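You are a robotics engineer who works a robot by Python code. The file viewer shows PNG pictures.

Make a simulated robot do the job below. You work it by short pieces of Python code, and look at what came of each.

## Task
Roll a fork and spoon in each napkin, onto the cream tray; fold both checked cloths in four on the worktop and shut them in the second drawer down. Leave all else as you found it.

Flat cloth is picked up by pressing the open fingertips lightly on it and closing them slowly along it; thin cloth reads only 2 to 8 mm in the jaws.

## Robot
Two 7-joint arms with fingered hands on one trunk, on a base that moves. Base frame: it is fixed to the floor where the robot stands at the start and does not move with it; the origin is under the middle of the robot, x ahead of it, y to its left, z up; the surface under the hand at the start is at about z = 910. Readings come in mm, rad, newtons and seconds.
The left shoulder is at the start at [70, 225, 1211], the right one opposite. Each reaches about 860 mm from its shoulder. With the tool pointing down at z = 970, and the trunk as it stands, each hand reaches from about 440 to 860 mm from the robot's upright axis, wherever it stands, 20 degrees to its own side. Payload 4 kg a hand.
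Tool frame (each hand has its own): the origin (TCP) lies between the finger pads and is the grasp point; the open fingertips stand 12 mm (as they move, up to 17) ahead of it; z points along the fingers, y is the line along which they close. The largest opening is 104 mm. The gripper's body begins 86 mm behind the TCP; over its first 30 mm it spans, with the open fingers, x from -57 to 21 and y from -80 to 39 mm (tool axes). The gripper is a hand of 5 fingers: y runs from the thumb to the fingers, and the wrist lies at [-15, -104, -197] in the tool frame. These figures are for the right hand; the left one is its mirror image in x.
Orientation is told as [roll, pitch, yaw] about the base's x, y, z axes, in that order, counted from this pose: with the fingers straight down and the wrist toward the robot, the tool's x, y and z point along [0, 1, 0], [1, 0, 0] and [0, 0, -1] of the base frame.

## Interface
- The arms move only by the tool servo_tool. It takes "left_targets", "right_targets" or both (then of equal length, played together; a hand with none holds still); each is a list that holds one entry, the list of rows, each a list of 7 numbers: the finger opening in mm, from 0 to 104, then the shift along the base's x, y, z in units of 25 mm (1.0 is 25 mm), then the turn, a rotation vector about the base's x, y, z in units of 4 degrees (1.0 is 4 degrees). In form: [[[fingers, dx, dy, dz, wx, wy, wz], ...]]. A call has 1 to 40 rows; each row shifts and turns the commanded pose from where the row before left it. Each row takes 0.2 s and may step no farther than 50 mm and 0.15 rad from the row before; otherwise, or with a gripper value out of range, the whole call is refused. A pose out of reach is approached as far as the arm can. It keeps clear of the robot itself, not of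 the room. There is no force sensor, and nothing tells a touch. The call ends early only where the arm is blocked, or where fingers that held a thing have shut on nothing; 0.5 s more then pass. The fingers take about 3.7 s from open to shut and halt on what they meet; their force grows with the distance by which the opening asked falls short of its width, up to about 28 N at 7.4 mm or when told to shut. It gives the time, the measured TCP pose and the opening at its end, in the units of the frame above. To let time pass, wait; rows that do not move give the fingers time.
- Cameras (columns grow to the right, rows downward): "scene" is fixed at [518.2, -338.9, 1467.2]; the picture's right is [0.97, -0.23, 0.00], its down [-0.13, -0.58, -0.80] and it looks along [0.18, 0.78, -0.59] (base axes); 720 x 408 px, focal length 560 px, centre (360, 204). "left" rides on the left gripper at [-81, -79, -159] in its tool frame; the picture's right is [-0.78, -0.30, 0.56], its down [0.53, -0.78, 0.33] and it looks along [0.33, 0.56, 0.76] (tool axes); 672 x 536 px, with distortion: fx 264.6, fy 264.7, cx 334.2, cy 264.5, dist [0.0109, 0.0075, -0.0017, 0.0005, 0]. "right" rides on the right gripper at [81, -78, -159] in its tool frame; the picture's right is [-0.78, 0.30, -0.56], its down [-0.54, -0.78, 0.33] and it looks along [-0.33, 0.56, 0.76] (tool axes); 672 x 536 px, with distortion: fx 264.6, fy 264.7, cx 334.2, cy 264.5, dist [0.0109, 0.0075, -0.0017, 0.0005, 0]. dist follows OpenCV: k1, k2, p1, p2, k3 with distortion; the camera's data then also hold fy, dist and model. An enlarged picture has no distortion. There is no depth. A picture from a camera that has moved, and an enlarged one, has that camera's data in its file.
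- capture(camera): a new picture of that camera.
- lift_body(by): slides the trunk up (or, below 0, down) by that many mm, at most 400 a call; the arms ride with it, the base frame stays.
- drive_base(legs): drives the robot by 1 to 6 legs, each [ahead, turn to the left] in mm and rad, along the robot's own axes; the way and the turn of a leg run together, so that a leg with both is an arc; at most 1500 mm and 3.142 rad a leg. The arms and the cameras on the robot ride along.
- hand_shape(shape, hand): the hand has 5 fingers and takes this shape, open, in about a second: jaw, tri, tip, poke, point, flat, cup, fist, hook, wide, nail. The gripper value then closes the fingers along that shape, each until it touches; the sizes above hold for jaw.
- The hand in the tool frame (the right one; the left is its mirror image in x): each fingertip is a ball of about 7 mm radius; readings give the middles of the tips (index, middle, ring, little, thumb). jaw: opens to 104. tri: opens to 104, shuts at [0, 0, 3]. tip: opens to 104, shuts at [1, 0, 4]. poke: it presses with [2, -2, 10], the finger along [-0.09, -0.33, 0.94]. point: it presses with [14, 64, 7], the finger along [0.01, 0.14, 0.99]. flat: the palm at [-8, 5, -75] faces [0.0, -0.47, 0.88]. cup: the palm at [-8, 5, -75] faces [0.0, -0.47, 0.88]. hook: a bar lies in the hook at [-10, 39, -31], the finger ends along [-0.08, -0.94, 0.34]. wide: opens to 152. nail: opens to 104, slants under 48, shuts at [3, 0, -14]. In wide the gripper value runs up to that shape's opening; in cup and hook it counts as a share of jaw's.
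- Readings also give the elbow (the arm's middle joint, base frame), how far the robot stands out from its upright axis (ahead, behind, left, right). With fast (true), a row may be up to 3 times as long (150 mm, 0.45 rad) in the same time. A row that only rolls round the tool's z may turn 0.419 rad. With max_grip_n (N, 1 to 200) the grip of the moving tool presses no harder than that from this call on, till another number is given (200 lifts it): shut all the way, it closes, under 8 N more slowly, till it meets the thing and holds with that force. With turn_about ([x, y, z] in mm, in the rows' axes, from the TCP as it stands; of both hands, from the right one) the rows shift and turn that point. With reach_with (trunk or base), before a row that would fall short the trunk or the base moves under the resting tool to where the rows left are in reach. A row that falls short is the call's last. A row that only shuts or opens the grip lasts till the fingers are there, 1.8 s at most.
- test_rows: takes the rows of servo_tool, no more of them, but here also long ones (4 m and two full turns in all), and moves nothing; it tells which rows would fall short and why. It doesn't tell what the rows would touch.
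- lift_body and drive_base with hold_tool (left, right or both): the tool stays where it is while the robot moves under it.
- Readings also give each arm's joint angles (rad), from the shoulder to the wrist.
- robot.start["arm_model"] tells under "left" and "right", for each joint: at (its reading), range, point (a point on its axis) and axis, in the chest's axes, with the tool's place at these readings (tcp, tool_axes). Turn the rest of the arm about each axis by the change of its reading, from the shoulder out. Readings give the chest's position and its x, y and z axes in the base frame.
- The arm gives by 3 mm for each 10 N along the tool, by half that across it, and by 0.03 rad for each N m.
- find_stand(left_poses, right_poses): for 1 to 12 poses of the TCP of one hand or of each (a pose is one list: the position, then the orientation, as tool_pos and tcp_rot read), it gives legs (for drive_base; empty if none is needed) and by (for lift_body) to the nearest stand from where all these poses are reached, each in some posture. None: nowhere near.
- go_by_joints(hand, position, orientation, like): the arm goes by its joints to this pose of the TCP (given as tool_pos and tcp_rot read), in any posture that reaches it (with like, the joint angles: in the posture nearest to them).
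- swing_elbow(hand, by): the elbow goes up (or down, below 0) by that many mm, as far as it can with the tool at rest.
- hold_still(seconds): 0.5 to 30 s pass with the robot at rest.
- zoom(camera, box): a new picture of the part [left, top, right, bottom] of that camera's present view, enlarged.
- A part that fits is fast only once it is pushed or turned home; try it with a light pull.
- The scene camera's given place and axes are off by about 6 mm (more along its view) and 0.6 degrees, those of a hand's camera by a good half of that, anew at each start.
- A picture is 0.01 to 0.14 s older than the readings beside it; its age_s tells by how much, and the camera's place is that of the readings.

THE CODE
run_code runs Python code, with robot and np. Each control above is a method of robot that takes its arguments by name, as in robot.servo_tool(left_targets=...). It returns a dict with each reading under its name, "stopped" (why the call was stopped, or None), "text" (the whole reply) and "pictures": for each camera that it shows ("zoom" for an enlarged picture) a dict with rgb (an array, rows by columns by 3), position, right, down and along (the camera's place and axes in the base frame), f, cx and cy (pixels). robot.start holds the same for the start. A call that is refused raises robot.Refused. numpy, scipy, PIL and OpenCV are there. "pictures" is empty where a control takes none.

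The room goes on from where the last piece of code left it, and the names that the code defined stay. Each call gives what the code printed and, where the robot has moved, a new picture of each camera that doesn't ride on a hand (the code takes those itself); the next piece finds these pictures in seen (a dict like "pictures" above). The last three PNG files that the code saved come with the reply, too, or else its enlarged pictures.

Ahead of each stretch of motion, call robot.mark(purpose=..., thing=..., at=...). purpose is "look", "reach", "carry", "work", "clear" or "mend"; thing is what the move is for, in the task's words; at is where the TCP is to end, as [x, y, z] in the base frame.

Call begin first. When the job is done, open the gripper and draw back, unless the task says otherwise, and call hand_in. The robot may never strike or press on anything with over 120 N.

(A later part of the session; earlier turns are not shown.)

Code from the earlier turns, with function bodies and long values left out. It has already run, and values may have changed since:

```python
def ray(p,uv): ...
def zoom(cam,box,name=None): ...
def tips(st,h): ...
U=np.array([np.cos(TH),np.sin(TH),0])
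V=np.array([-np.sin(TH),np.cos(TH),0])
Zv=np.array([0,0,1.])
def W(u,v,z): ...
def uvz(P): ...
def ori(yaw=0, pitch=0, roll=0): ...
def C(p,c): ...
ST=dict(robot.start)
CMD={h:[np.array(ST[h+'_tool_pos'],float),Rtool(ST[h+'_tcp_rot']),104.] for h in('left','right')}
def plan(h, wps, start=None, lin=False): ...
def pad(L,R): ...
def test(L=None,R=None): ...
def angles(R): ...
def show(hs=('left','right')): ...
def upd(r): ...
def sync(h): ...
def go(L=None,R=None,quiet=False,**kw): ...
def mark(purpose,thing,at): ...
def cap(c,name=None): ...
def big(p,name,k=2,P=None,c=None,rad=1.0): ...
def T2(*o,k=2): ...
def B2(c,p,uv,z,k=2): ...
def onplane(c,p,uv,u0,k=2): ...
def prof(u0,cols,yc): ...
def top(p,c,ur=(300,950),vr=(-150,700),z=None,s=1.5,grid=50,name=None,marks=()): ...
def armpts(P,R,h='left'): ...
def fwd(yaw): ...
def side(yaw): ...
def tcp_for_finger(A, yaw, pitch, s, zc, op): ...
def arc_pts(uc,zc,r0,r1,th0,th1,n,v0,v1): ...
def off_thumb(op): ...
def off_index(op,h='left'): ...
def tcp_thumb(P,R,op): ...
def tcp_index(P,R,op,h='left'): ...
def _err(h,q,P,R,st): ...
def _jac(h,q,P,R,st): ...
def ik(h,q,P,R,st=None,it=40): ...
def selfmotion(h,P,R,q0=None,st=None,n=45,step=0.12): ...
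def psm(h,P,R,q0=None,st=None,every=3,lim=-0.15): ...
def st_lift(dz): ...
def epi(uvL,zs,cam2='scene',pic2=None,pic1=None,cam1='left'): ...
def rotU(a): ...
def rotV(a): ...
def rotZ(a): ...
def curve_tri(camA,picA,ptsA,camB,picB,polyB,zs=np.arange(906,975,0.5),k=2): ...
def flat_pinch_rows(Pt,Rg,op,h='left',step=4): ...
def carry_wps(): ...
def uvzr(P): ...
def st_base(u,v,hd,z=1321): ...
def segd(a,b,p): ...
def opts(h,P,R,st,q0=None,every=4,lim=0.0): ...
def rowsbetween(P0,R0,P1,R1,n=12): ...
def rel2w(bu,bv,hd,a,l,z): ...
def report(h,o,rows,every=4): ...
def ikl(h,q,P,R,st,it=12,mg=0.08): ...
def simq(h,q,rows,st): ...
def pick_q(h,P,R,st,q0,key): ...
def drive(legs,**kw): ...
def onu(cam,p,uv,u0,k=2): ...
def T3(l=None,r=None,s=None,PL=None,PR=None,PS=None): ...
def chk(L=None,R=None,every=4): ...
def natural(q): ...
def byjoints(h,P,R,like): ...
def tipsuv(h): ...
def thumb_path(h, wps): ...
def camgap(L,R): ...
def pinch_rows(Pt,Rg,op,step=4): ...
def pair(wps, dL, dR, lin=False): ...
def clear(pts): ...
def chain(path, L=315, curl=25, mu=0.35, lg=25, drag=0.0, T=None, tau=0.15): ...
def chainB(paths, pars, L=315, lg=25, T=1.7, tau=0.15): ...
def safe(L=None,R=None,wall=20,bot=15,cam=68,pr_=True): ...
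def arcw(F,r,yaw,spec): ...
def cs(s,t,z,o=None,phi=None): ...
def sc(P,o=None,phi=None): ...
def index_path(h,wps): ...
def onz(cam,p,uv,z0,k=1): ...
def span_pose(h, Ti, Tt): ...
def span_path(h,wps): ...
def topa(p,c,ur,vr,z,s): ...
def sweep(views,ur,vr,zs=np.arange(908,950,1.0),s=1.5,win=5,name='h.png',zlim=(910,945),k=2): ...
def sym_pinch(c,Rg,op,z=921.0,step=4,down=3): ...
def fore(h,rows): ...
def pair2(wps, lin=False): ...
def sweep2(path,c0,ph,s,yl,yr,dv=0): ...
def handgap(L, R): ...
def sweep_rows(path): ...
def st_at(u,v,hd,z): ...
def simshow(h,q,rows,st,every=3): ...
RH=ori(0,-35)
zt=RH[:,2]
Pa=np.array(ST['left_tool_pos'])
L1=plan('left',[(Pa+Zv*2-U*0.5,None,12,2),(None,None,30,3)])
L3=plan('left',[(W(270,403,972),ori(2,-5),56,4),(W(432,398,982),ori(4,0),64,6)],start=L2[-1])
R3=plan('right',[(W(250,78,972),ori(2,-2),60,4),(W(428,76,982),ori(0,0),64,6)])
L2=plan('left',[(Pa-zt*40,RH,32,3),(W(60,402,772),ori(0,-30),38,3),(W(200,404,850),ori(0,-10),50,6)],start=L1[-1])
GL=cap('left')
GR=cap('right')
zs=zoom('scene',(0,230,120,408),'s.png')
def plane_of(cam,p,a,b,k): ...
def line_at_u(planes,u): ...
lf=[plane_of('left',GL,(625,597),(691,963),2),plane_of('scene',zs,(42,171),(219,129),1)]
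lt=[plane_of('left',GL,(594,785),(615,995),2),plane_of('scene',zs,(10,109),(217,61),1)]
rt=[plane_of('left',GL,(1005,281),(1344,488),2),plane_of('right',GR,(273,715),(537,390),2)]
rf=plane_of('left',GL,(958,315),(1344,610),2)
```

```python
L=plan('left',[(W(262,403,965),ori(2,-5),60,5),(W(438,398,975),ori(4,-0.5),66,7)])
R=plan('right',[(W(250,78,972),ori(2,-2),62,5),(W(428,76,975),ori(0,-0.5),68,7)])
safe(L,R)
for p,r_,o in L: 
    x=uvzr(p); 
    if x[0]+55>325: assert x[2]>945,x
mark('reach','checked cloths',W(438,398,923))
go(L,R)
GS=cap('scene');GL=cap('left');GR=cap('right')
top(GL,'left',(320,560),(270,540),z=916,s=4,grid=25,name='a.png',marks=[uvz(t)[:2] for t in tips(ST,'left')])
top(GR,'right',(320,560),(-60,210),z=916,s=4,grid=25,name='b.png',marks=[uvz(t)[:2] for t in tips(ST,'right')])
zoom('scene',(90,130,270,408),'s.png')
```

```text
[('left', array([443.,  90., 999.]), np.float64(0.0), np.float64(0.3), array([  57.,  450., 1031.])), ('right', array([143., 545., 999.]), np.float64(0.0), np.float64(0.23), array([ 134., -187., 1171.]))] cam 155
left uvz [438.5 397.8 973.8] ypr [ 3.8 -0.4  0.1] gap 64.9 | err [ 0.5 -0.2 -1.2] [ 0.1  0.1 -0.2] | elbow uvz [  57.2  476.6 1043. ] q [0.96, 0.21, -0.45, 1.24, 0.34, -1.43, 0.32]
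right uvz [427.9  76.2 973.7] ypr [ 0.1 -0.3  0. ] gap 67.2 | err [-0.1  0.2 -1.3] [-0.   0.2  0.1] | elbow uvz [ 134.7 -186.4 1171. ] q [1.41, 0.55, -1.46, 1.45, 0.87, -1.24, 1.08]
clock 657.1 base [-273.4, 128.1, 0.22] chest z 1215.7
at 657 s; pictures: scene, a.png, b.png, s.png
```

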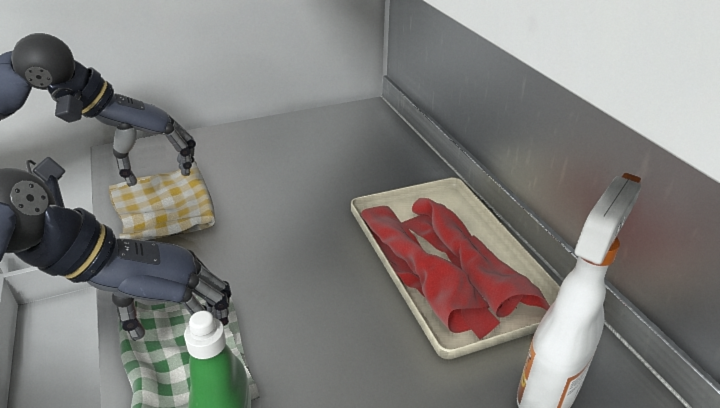

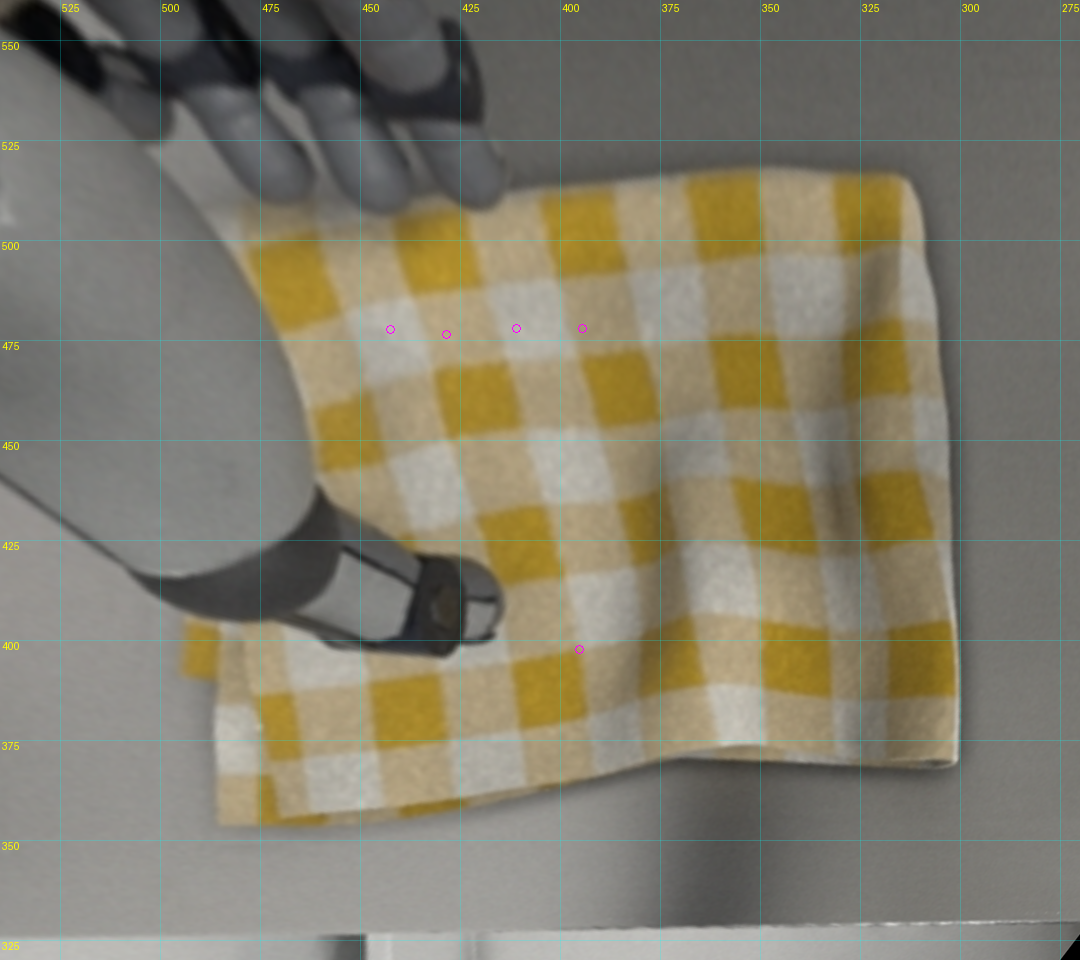

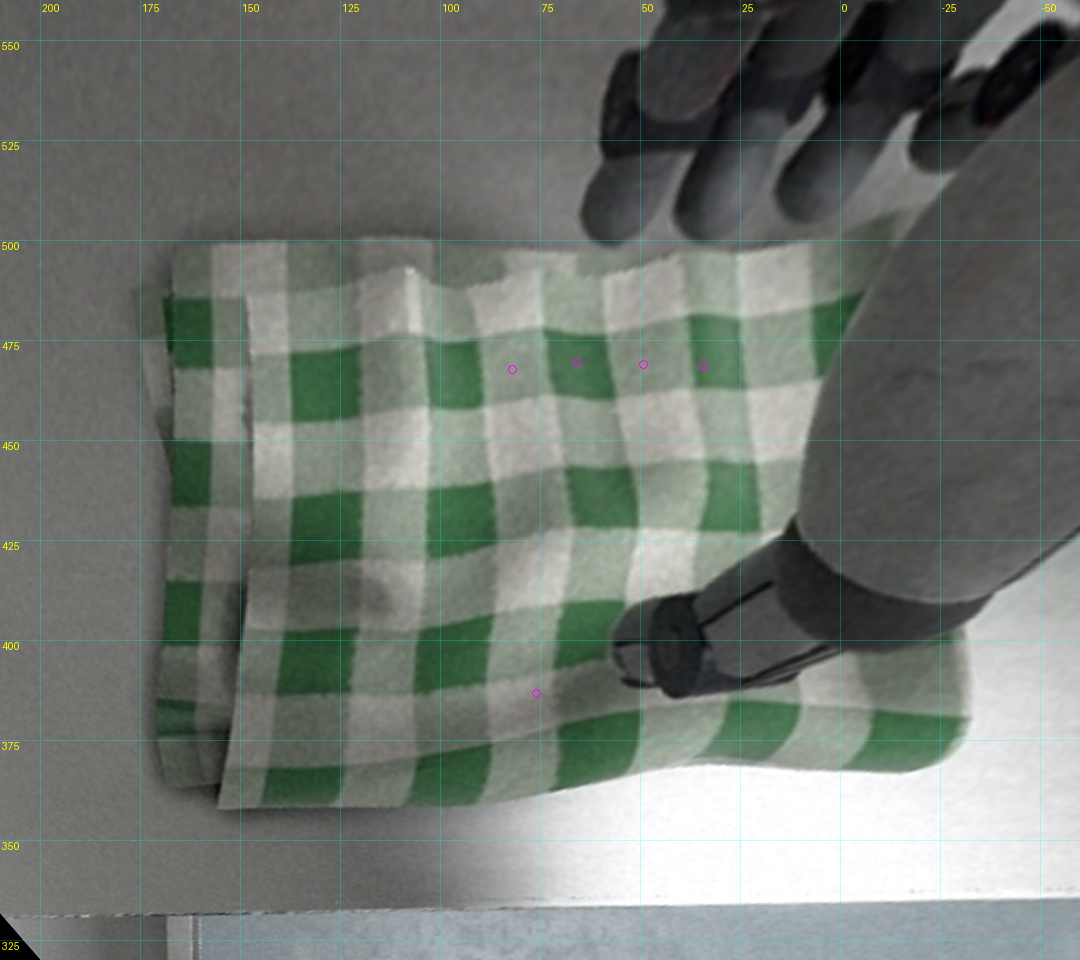

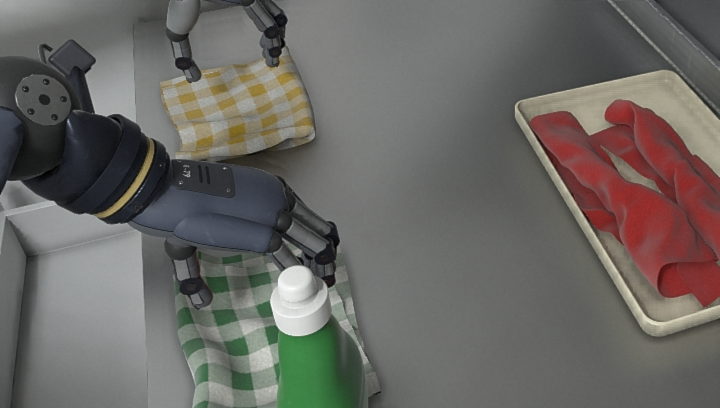

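```python
cL=(436,398); cR=(428.5,76)
RL=ori(6,-0.6); RR=ori(1,-0.5)
L=plan('left',[(W(*cL,924.0),RL,66,5),(None,None,None,1)])+sym_pinch(cL,RL,66,924.0)
R=plan('right',[(W(*cR,924.2),RR,67,5),(None,None,None,1)])+sym_pinch(cR,RR,67,924.2)
safe(L,R)
mark('reach','checked cloths',W(*cL,924))
go(L,R,max_grip_n=14)
GS=cap('scene');GL=cap('left');GR=cap('right')
zoom('scene',(90,130,270,408),'s.png');big(GL,'l.png',2);big(GR,'r.png',2)
```

```text
[('left', array([429., 113., 999.]), np.float64(0.0), np.float64(0.58), array([  44.,  474., 1022.])), ('right', array([129., 545., 999.]), np.float64(0.0), np.float64(0.78), array([ 131., -184., 1149.]))] cam 154
left uvz [435.3 397.6 926.6] ypr [ 6.2 -0.5  0.1] gap 10.1 | err [-0.7 -0.4 -0.7] [0.1 0.1 0.2] | elbow uvz [  43.7  473.3 1021. ] q [0.88, 0.21, -0.46, 1.23, 0.28, -1.35, 0.37]
right uvz [428.1  76.1 927. ] ypr [ 1.  -0.5 -0. ] gap 9.0 | err [-0.4  0.1 -0.5] [ 0. -0. -0.] | elbow uvz [ 131.  -183.9 1147. ] q [1.33, 0.54, -1.48, 1.42, 0.8, -1.16, 1.09]
clock 664.2 base [-273.4, 128.1, 0.22] chest z 1215.7
at 665 s; pictures: scene, s.png, l.png, r.png
```

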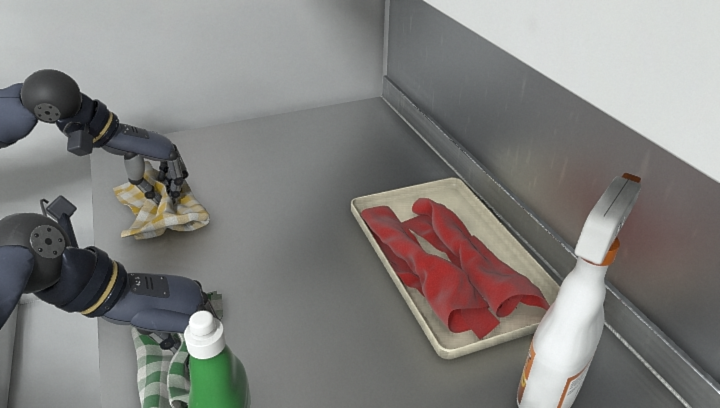

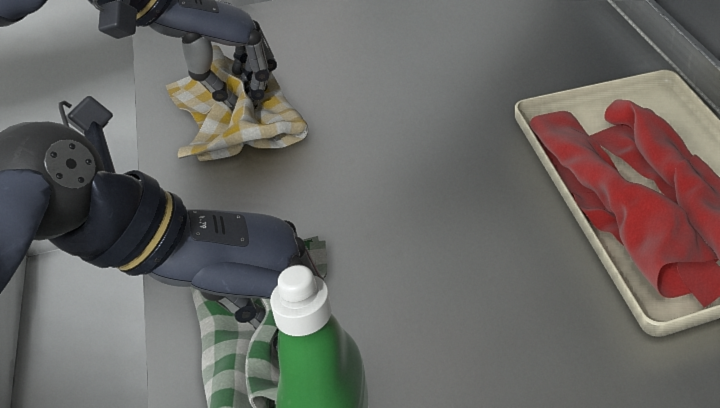

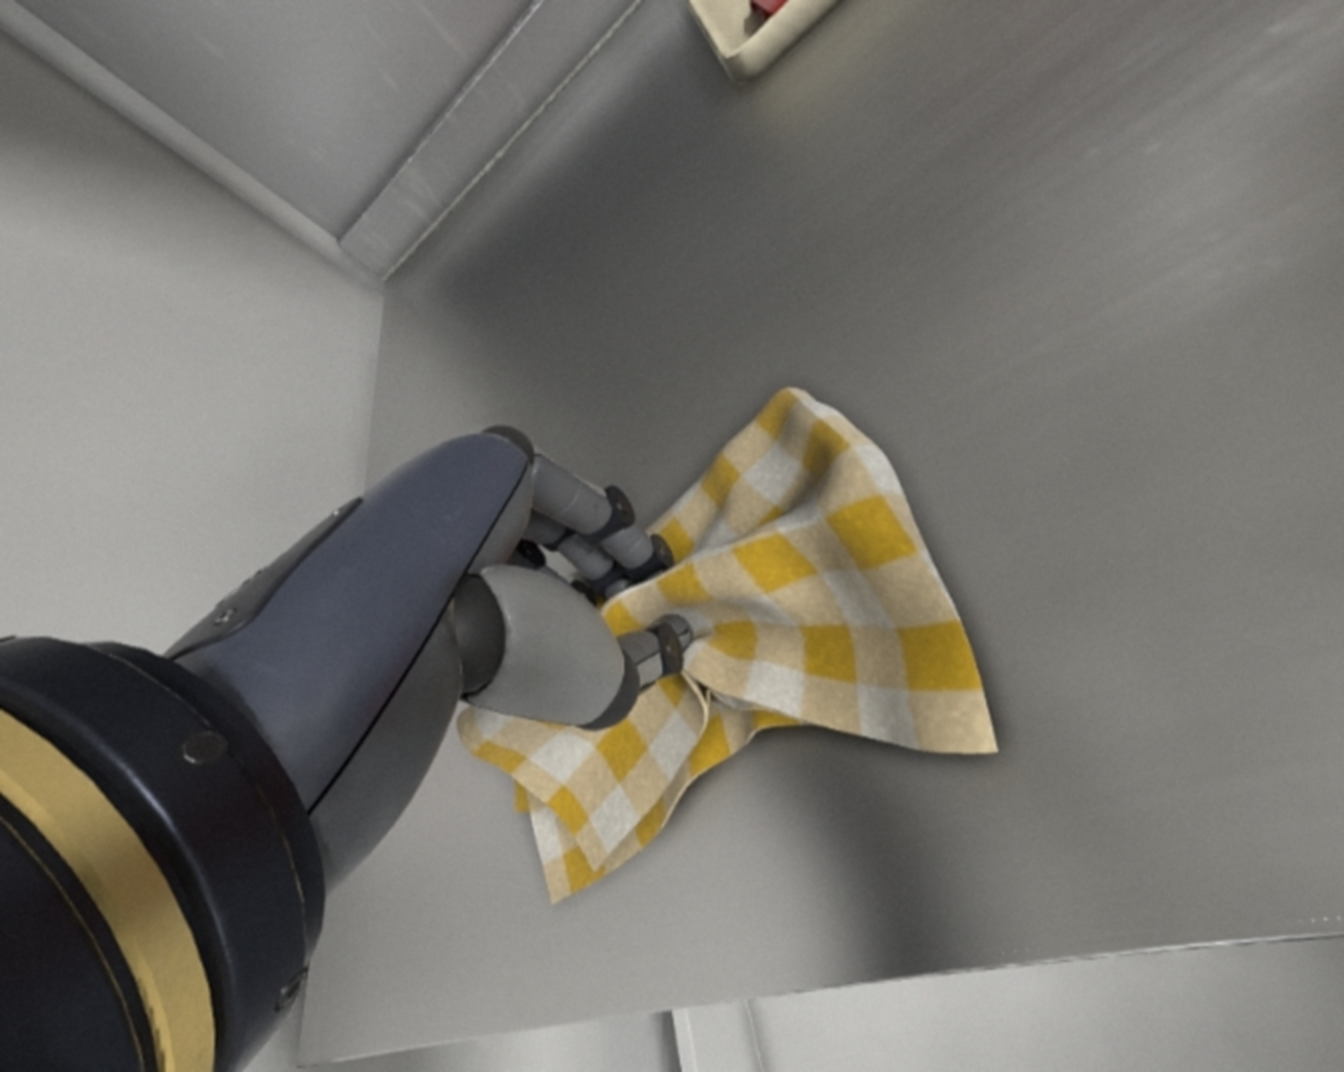

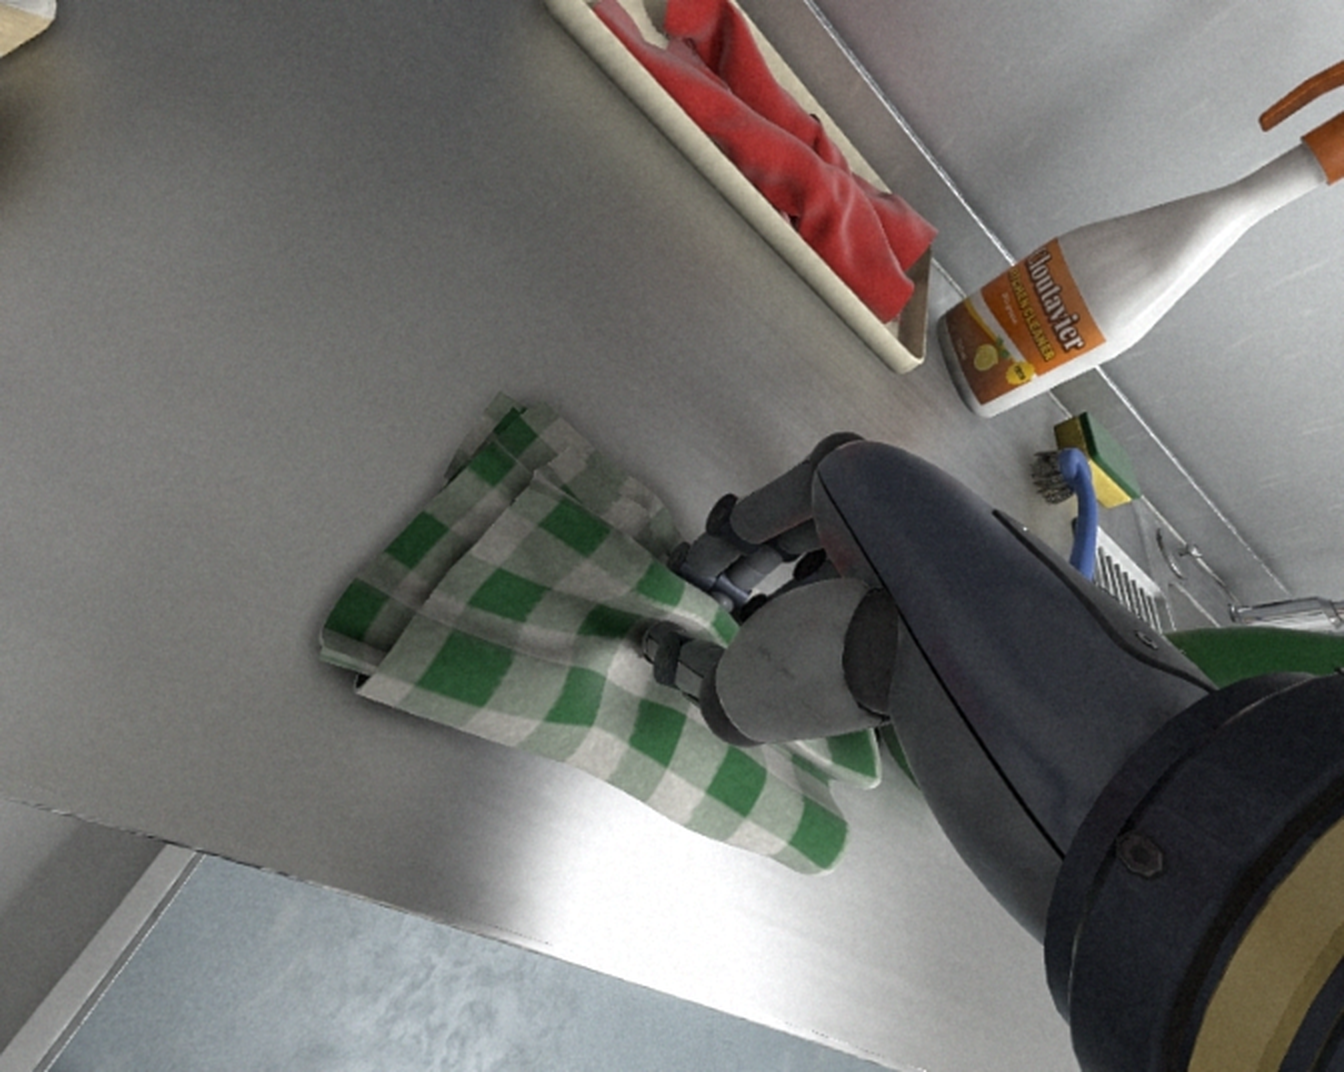

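```python
show()
```

```text
left uvz [435.3 397.6 926.6] ypr [ 6.2 -0.5  0.1] gap 10.1 | err [-0.7 -0.4 -0.7] [0.1 0.1 0.2] | elbow uvz [  43.7  473.3 1021. ] q [0.88, 0.21, -0.46, 1.23, 0.28, -1.35, 0.37]
right uvz [428.1  76.1 927. ] ypr [ 1.  -0.5 -0. ] gap 9.0 | err [-0.4  0.1 -0.5] [ 0. -0. -0.] | elbow uvz [ 131.  -183.9 1147. ] q [1.33, 0.54, -1.48, 1.42, 0.8, -1.16, 1.09]
clock 664.2 base [-273.4, 128.1, 0.22] chest z 1215.7
at 665 s; pictures: none, as the robot has not moved
```

```python
GL=cap('left');GR=cap('right');GS=cap('scene')
big(GL,'l.png',2);big(GR,'r.png',2);big(GS,'s.png',2)
```

```text
at 665 s; pictures: l.png, r.png, s.png
```

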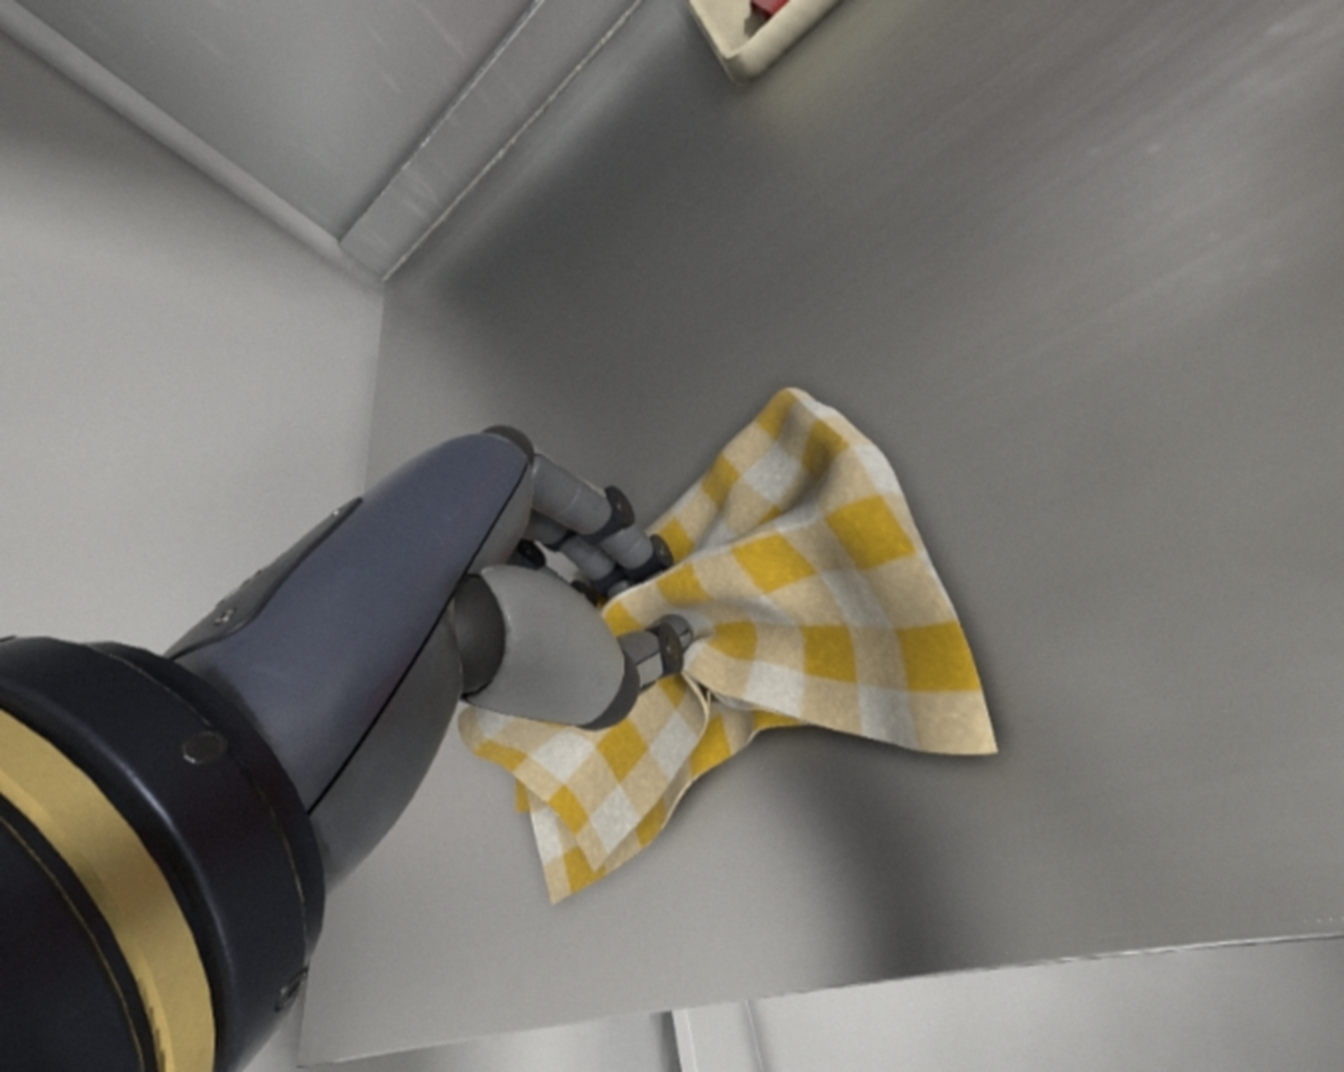

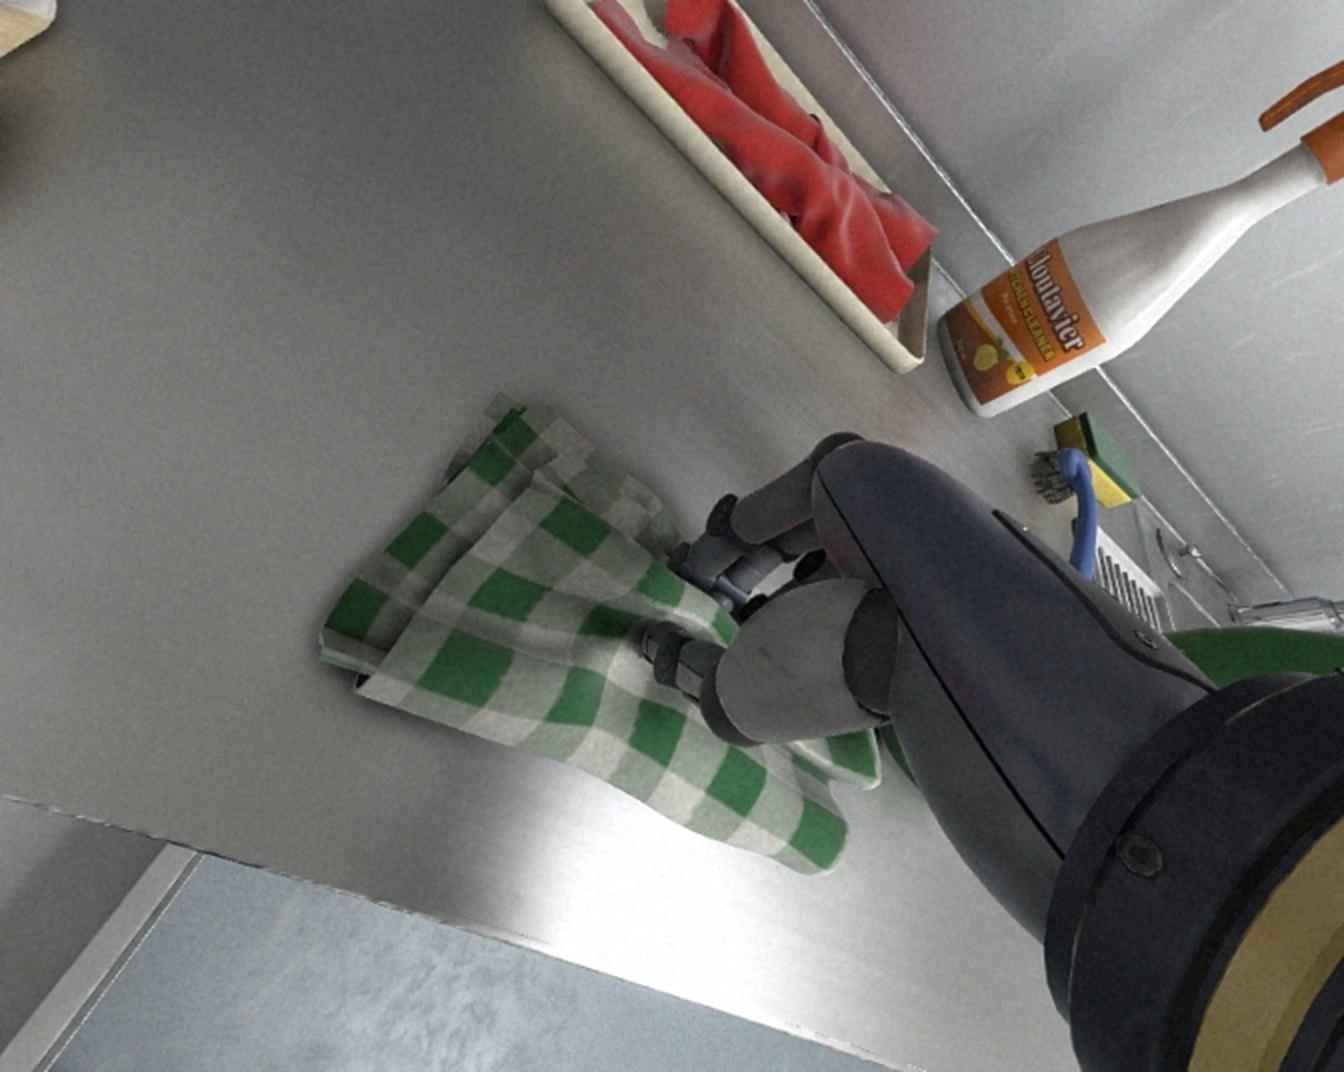

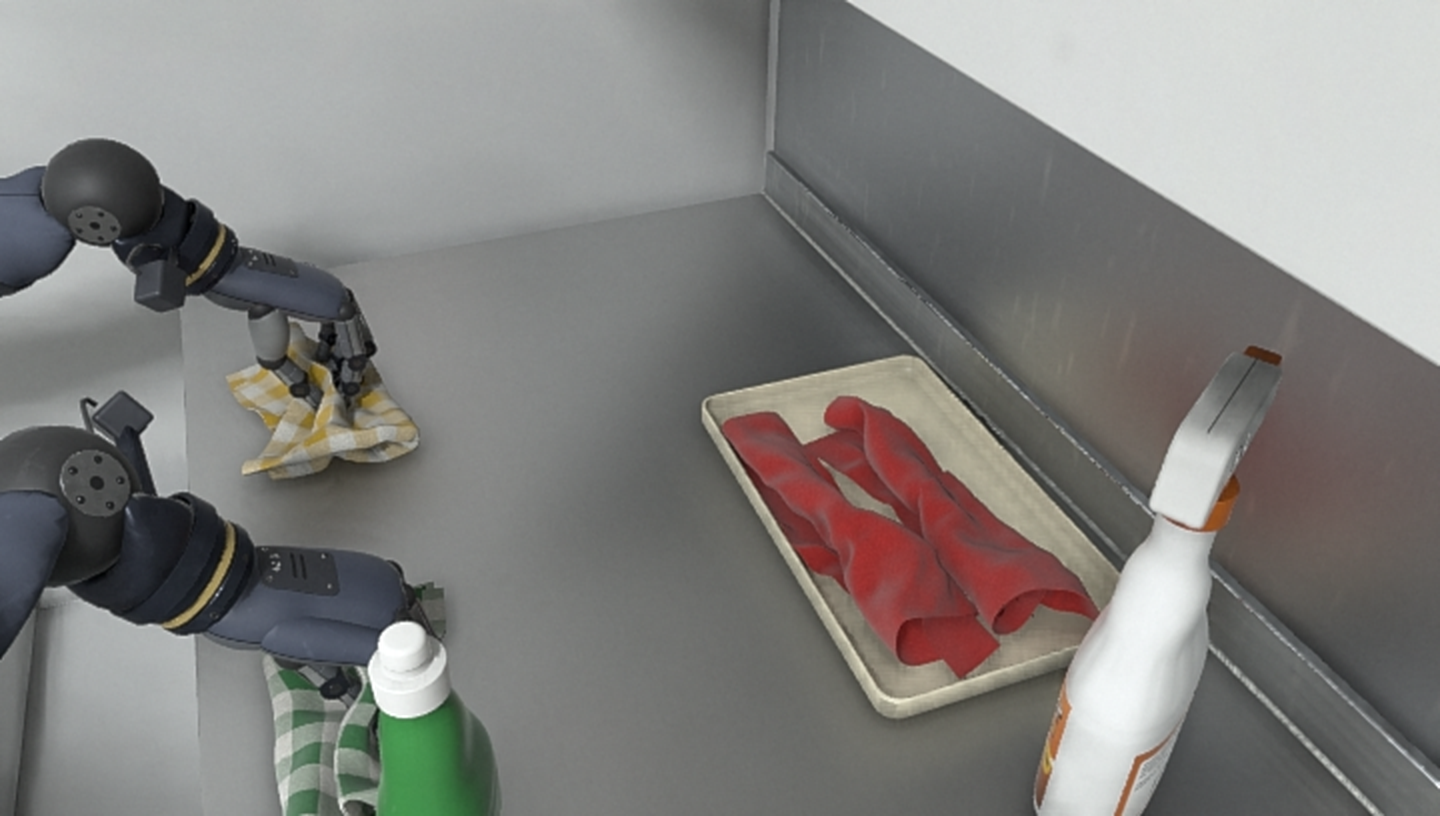

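```python
PL0=CMD['left'][0].copy();PR0=CMD['right'][0].copy()
L=plan('left',[(PL0+Zv*55,None,None,6)]);R=plan('right',[(PR0+Zv*55,None,None,6)])
safe(L,R)
mark('carry','both checked cloths',PL0+Zv*55)
go(L,R)
GL=cap('left');GR=cap('right');GS=cap('scene')
big(GL,'l.png',2);big(GR,'r.png',2);zoom('scene',(40,130,320,408),'s.png')
```

```text
[('left', array([431., 115., 999.]), np.float64(0.0), np.float64(0.55), array([  58.,  475., 1044.])), ('right', array([132., 547., 999.]), np.float64(0.0), np.float64(0.76), array([ 134., -188., 1172.]))] cam 154
left uvz [436.7 397.9 981.2] ypr [ 6.2 -0.5  0.1] gap 6.0 | err [ 0.7 -0.1 -1.1] [0.1 0.1 0.2] | elbow uvz [  58.9  474.4 1043. ] q [0.96, 0.2, -0.44, 1.26, 0.3, -1.46, 0.36]
right uvz [429.1  75.8 981.6] ypr [ 1.  -0.5 -0.1] gap 8.5 | err [ 0.6 -0.2 -0.9] [-0.1 -0.  -0. ] | elbow uvz [ 134.6 -187.3 1174. ] q [1.42, 0.56, -1.45, 1.45, 0.88, -1.24, 1.06]
clock 666.5 base [-273.4, 128.1, 0.22] chest z 1215.4
at 667 s; pictures: scene, l.png, r.png, s.png
```

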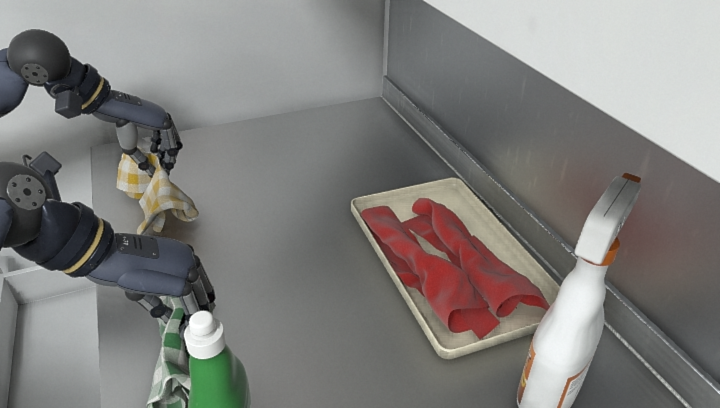

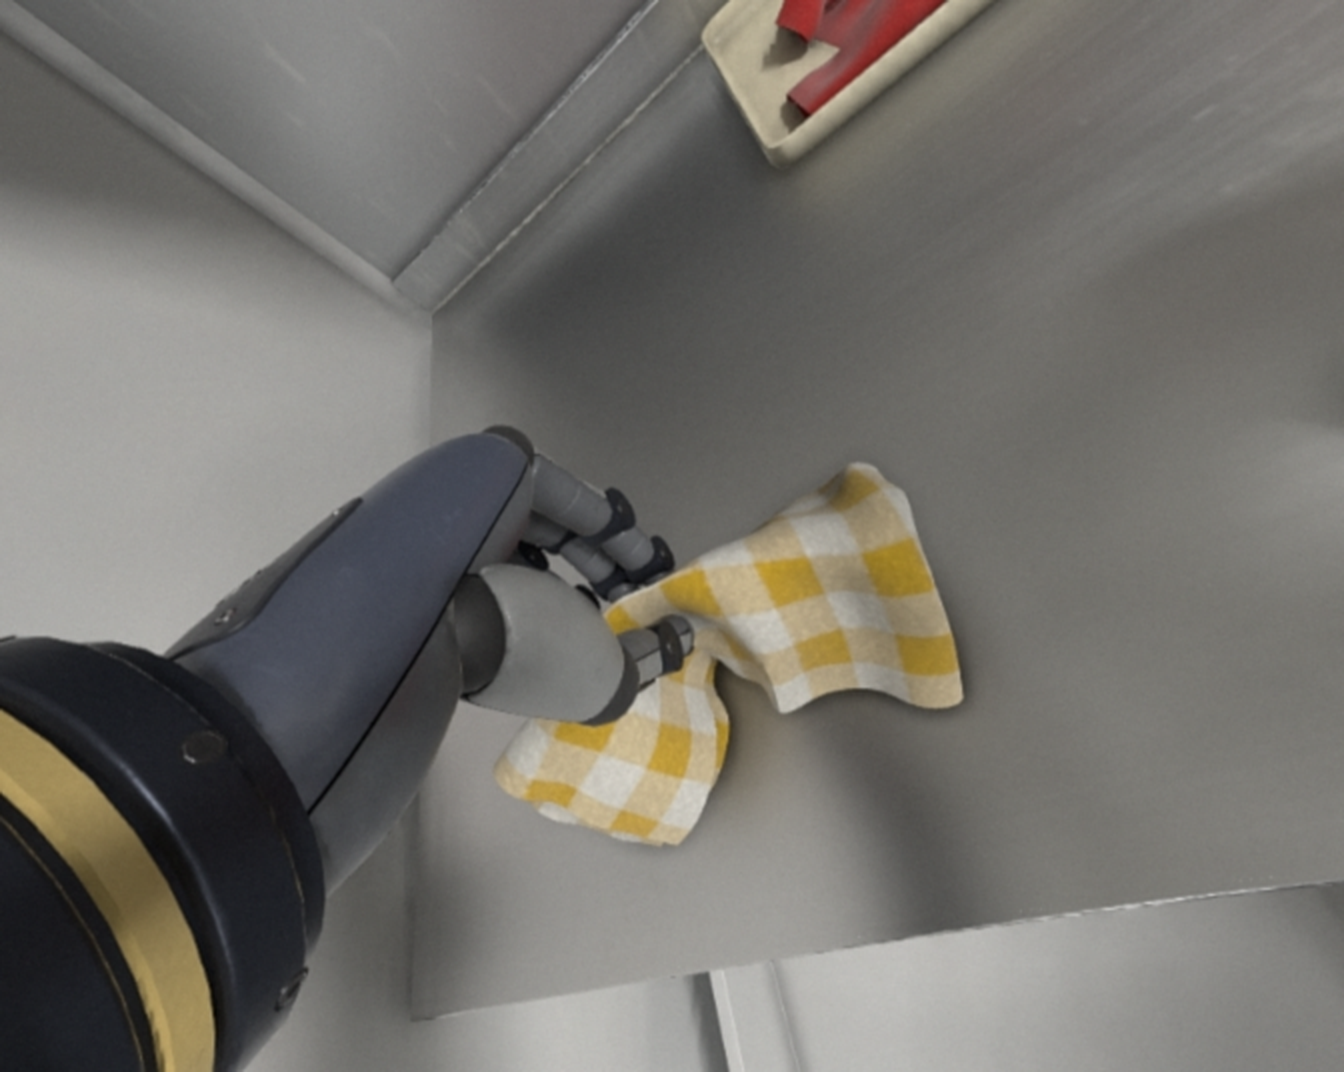

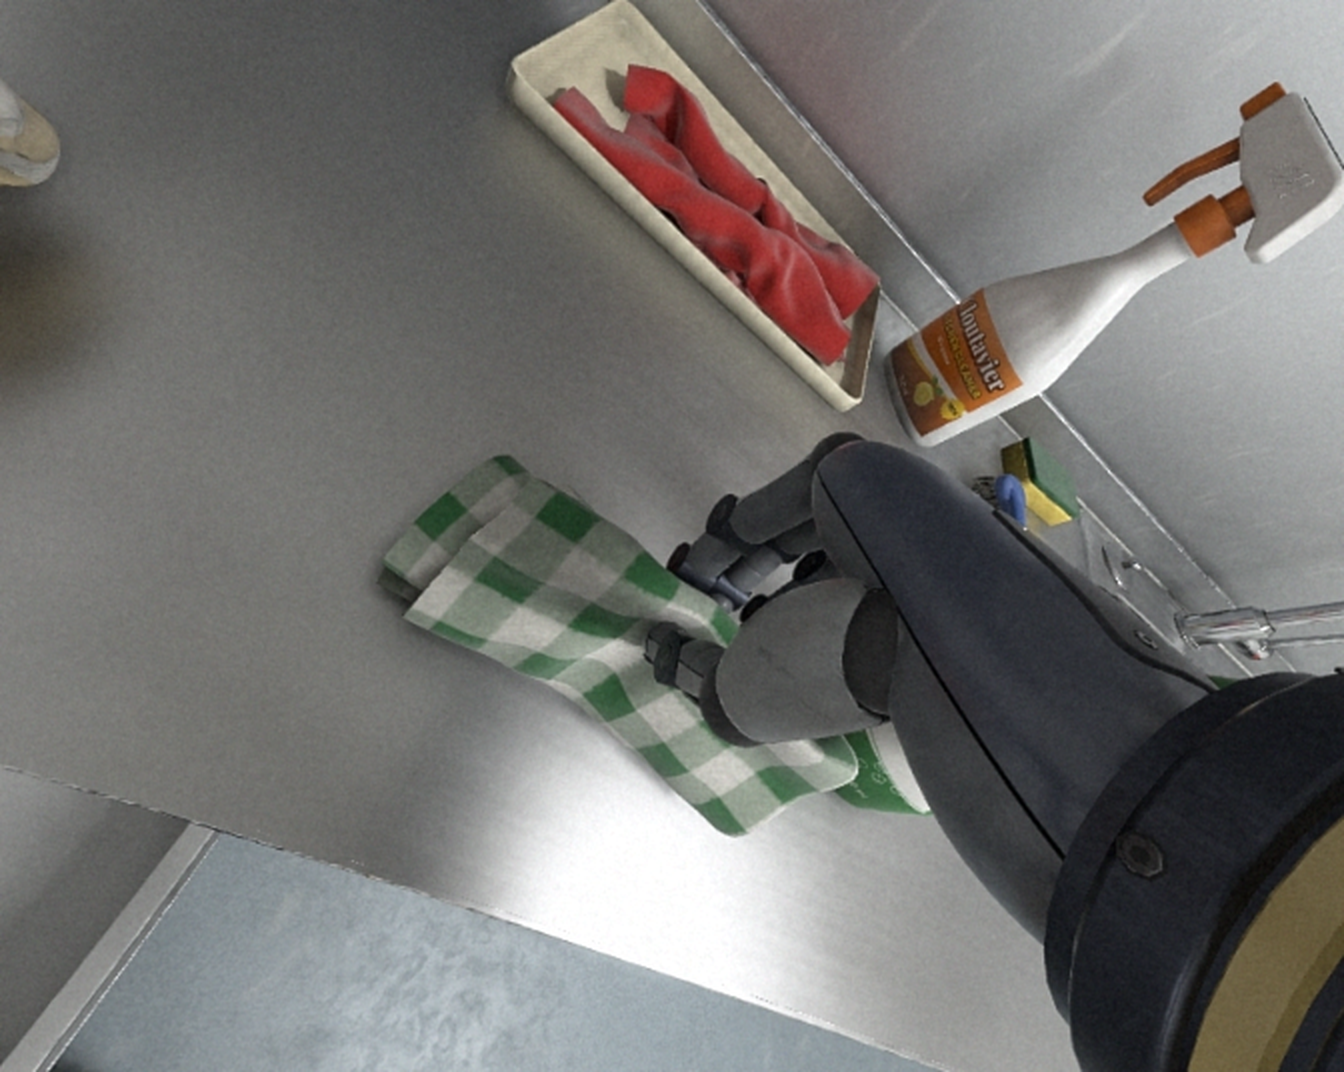

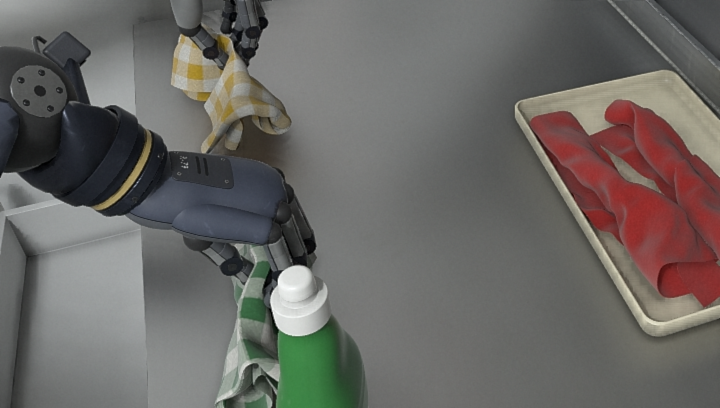

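```python
zoom('scene',(95,135,235,255),'s.png')
zoom('left',(230,210,500,440),'l.png')
zoom('scene',(120,290,250,408),'r.png')
```

```text
at 667 s; pictures: s.png, l.png, r.png
```

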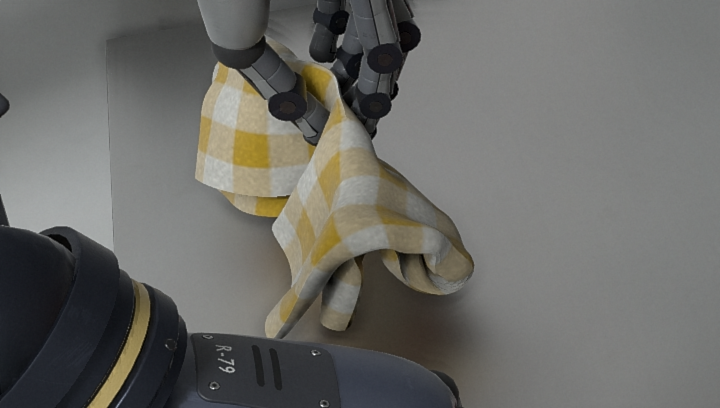

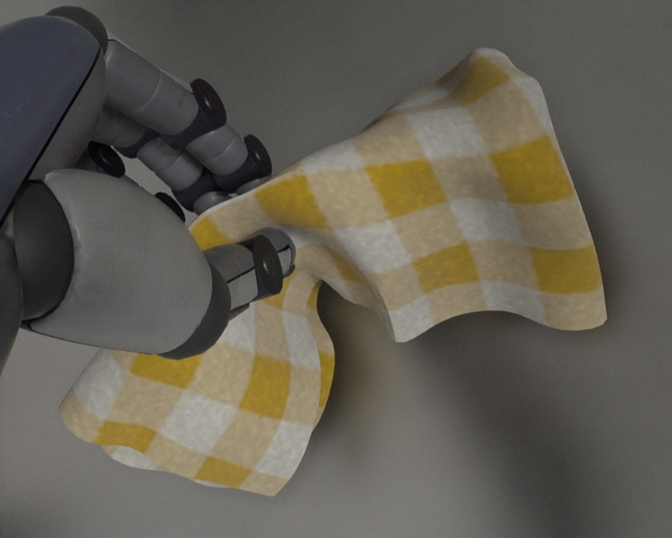

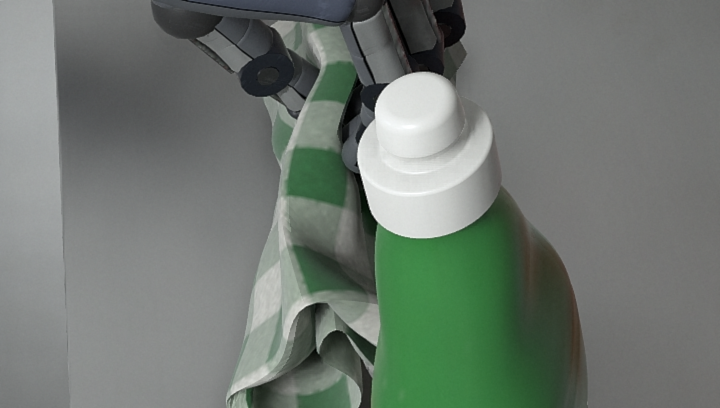

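```python
zoom('right',(0,0,200,200),'r.png')
zoom('scene',(130,180,215,245),'s.png')
print(GR['position'],uvz(np.array(GR['position'])),uvz(np.array(GL['position'])),uvz(np.array(GS['position'])))
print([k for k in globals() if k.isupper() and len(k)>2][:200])
```

```text
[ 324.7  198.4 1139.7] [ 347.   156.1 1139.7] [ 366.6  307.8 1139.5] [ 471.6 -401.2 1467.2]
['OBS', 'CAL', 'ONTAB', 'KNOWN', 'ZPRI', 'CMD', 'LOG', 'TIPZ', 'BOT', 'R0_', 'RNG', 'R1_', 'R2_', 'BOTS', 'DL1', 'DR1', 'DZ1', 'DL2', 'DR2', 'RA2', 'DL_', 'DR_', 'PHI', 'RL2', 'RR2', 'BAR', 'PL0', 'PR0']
at 667 s; pictures: r.png, s.png
```

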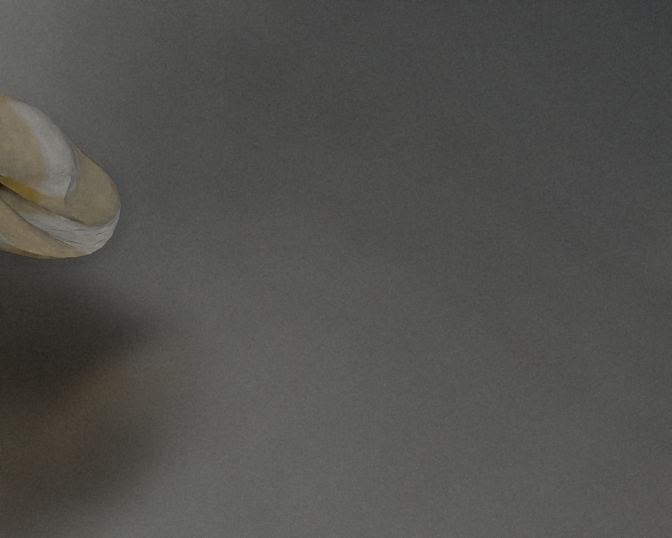

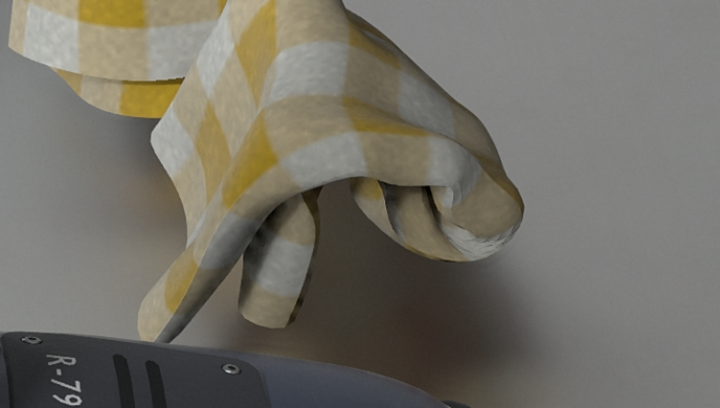

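```python
p=zoom('scene',(130,180,215,245),'s.png')
for z in (910,925,940,955,970):
    print(z,[np.round(onz('scene',p,q,z,1)) for q in [(268,326),(148,338),(522,215),(470,258),(150,138),(140,117)]])
```

```text
910 [array([419., 333., 910.]), array([391., 339., 910.]), array([484., 357., 910.]), array([469., 344., 910.]), array([397., 425., 910.]), array([395., 436., 910.])]
925 [array([421., 313., 925.]), array([393., 319., 925.]), array([484., 336., 925.]), array([469., 323., 925.]), array([399., 403., 925.]), array([397., 413., 925.])]
940 [array([422., 294., 940.]), array([395., 299., 940.]), array([483., 316., 940.]), array([469., 303., 940.]), array([401., 380., 940.]), array([399., 390., 940.])]
955 [array([423., 274., 955.]), array([397., 279., 955.]), array([483., 295., 955.]), array([469., 283., 955.]), array([403., 358., 955.]), array([401., 368., 955.])]
970 [array([424., 254., 970.]), array([399., 259., 970.]), array([482., 275., 970.]), array([469., 263., 970.]), array([405., 336., 970.]), array([403., 345., 970.])]
at 667 s; pictures: s.png
```

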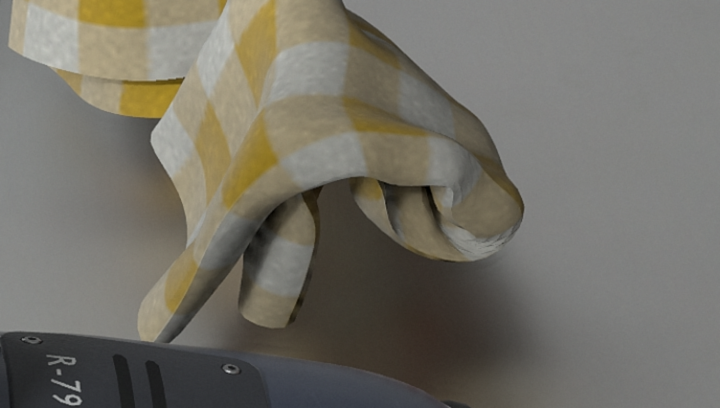

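```python
L=plan('left',[(PL0+Zv*85,None,None,4)]);R=plan('right',[(PR0+Zv*85,None,None,4)])
safe(L,R)
mark('carry','both checked cloths',PL0+Zv*85)
go(L,R)
GL=cap('left');GR=cap('right');GS=cap('scene')
zoom('left',(230,210,500,440),'l.png');zoom('right',(0,0,260,260),'r.png');p=zoom('scene',(85,120,235,250),'s.png')
```

```text
[('left', array([443., 116., 999.]), np.float64(0.0), np.float64(0.48), array([  67.,  474., 1057.])), ('right', array([145., 547., 999.]), np.float64(0.0), np.float64(0.72), array([ 136., -188., 1188.]))] cam 154
left uvz [ 435.8  397.8 1010.9] ypr [ 6.1 -0.5  0.1] gap 6.0 | err [-0.2 -0.2 -1.4] [0.1 0.1 0.1] | elbow uvz [  67.   474.3 1056. ] q [1.0, 0.2, -0.44, 1.27, 0.31, -1.52, 0.35]
right uvz [ 428.7   76.  1011.5] ypr [ 1.  -0.5 -0. ] gap 8.5 | err [ 0.2 -0.  -1. ] [ 0. -0. -0.] | elbow uvz [ 135.6 -187.5 1186. ] q [1.46, 0.56, -1.42, 1.46, 0.92, -1.29, 1.03]
clock 668.9 base [-273.4, 128.1, 0.22] chest z 1215.4
at 669 s; pictures: scene, l.png, r.png, s.png
```

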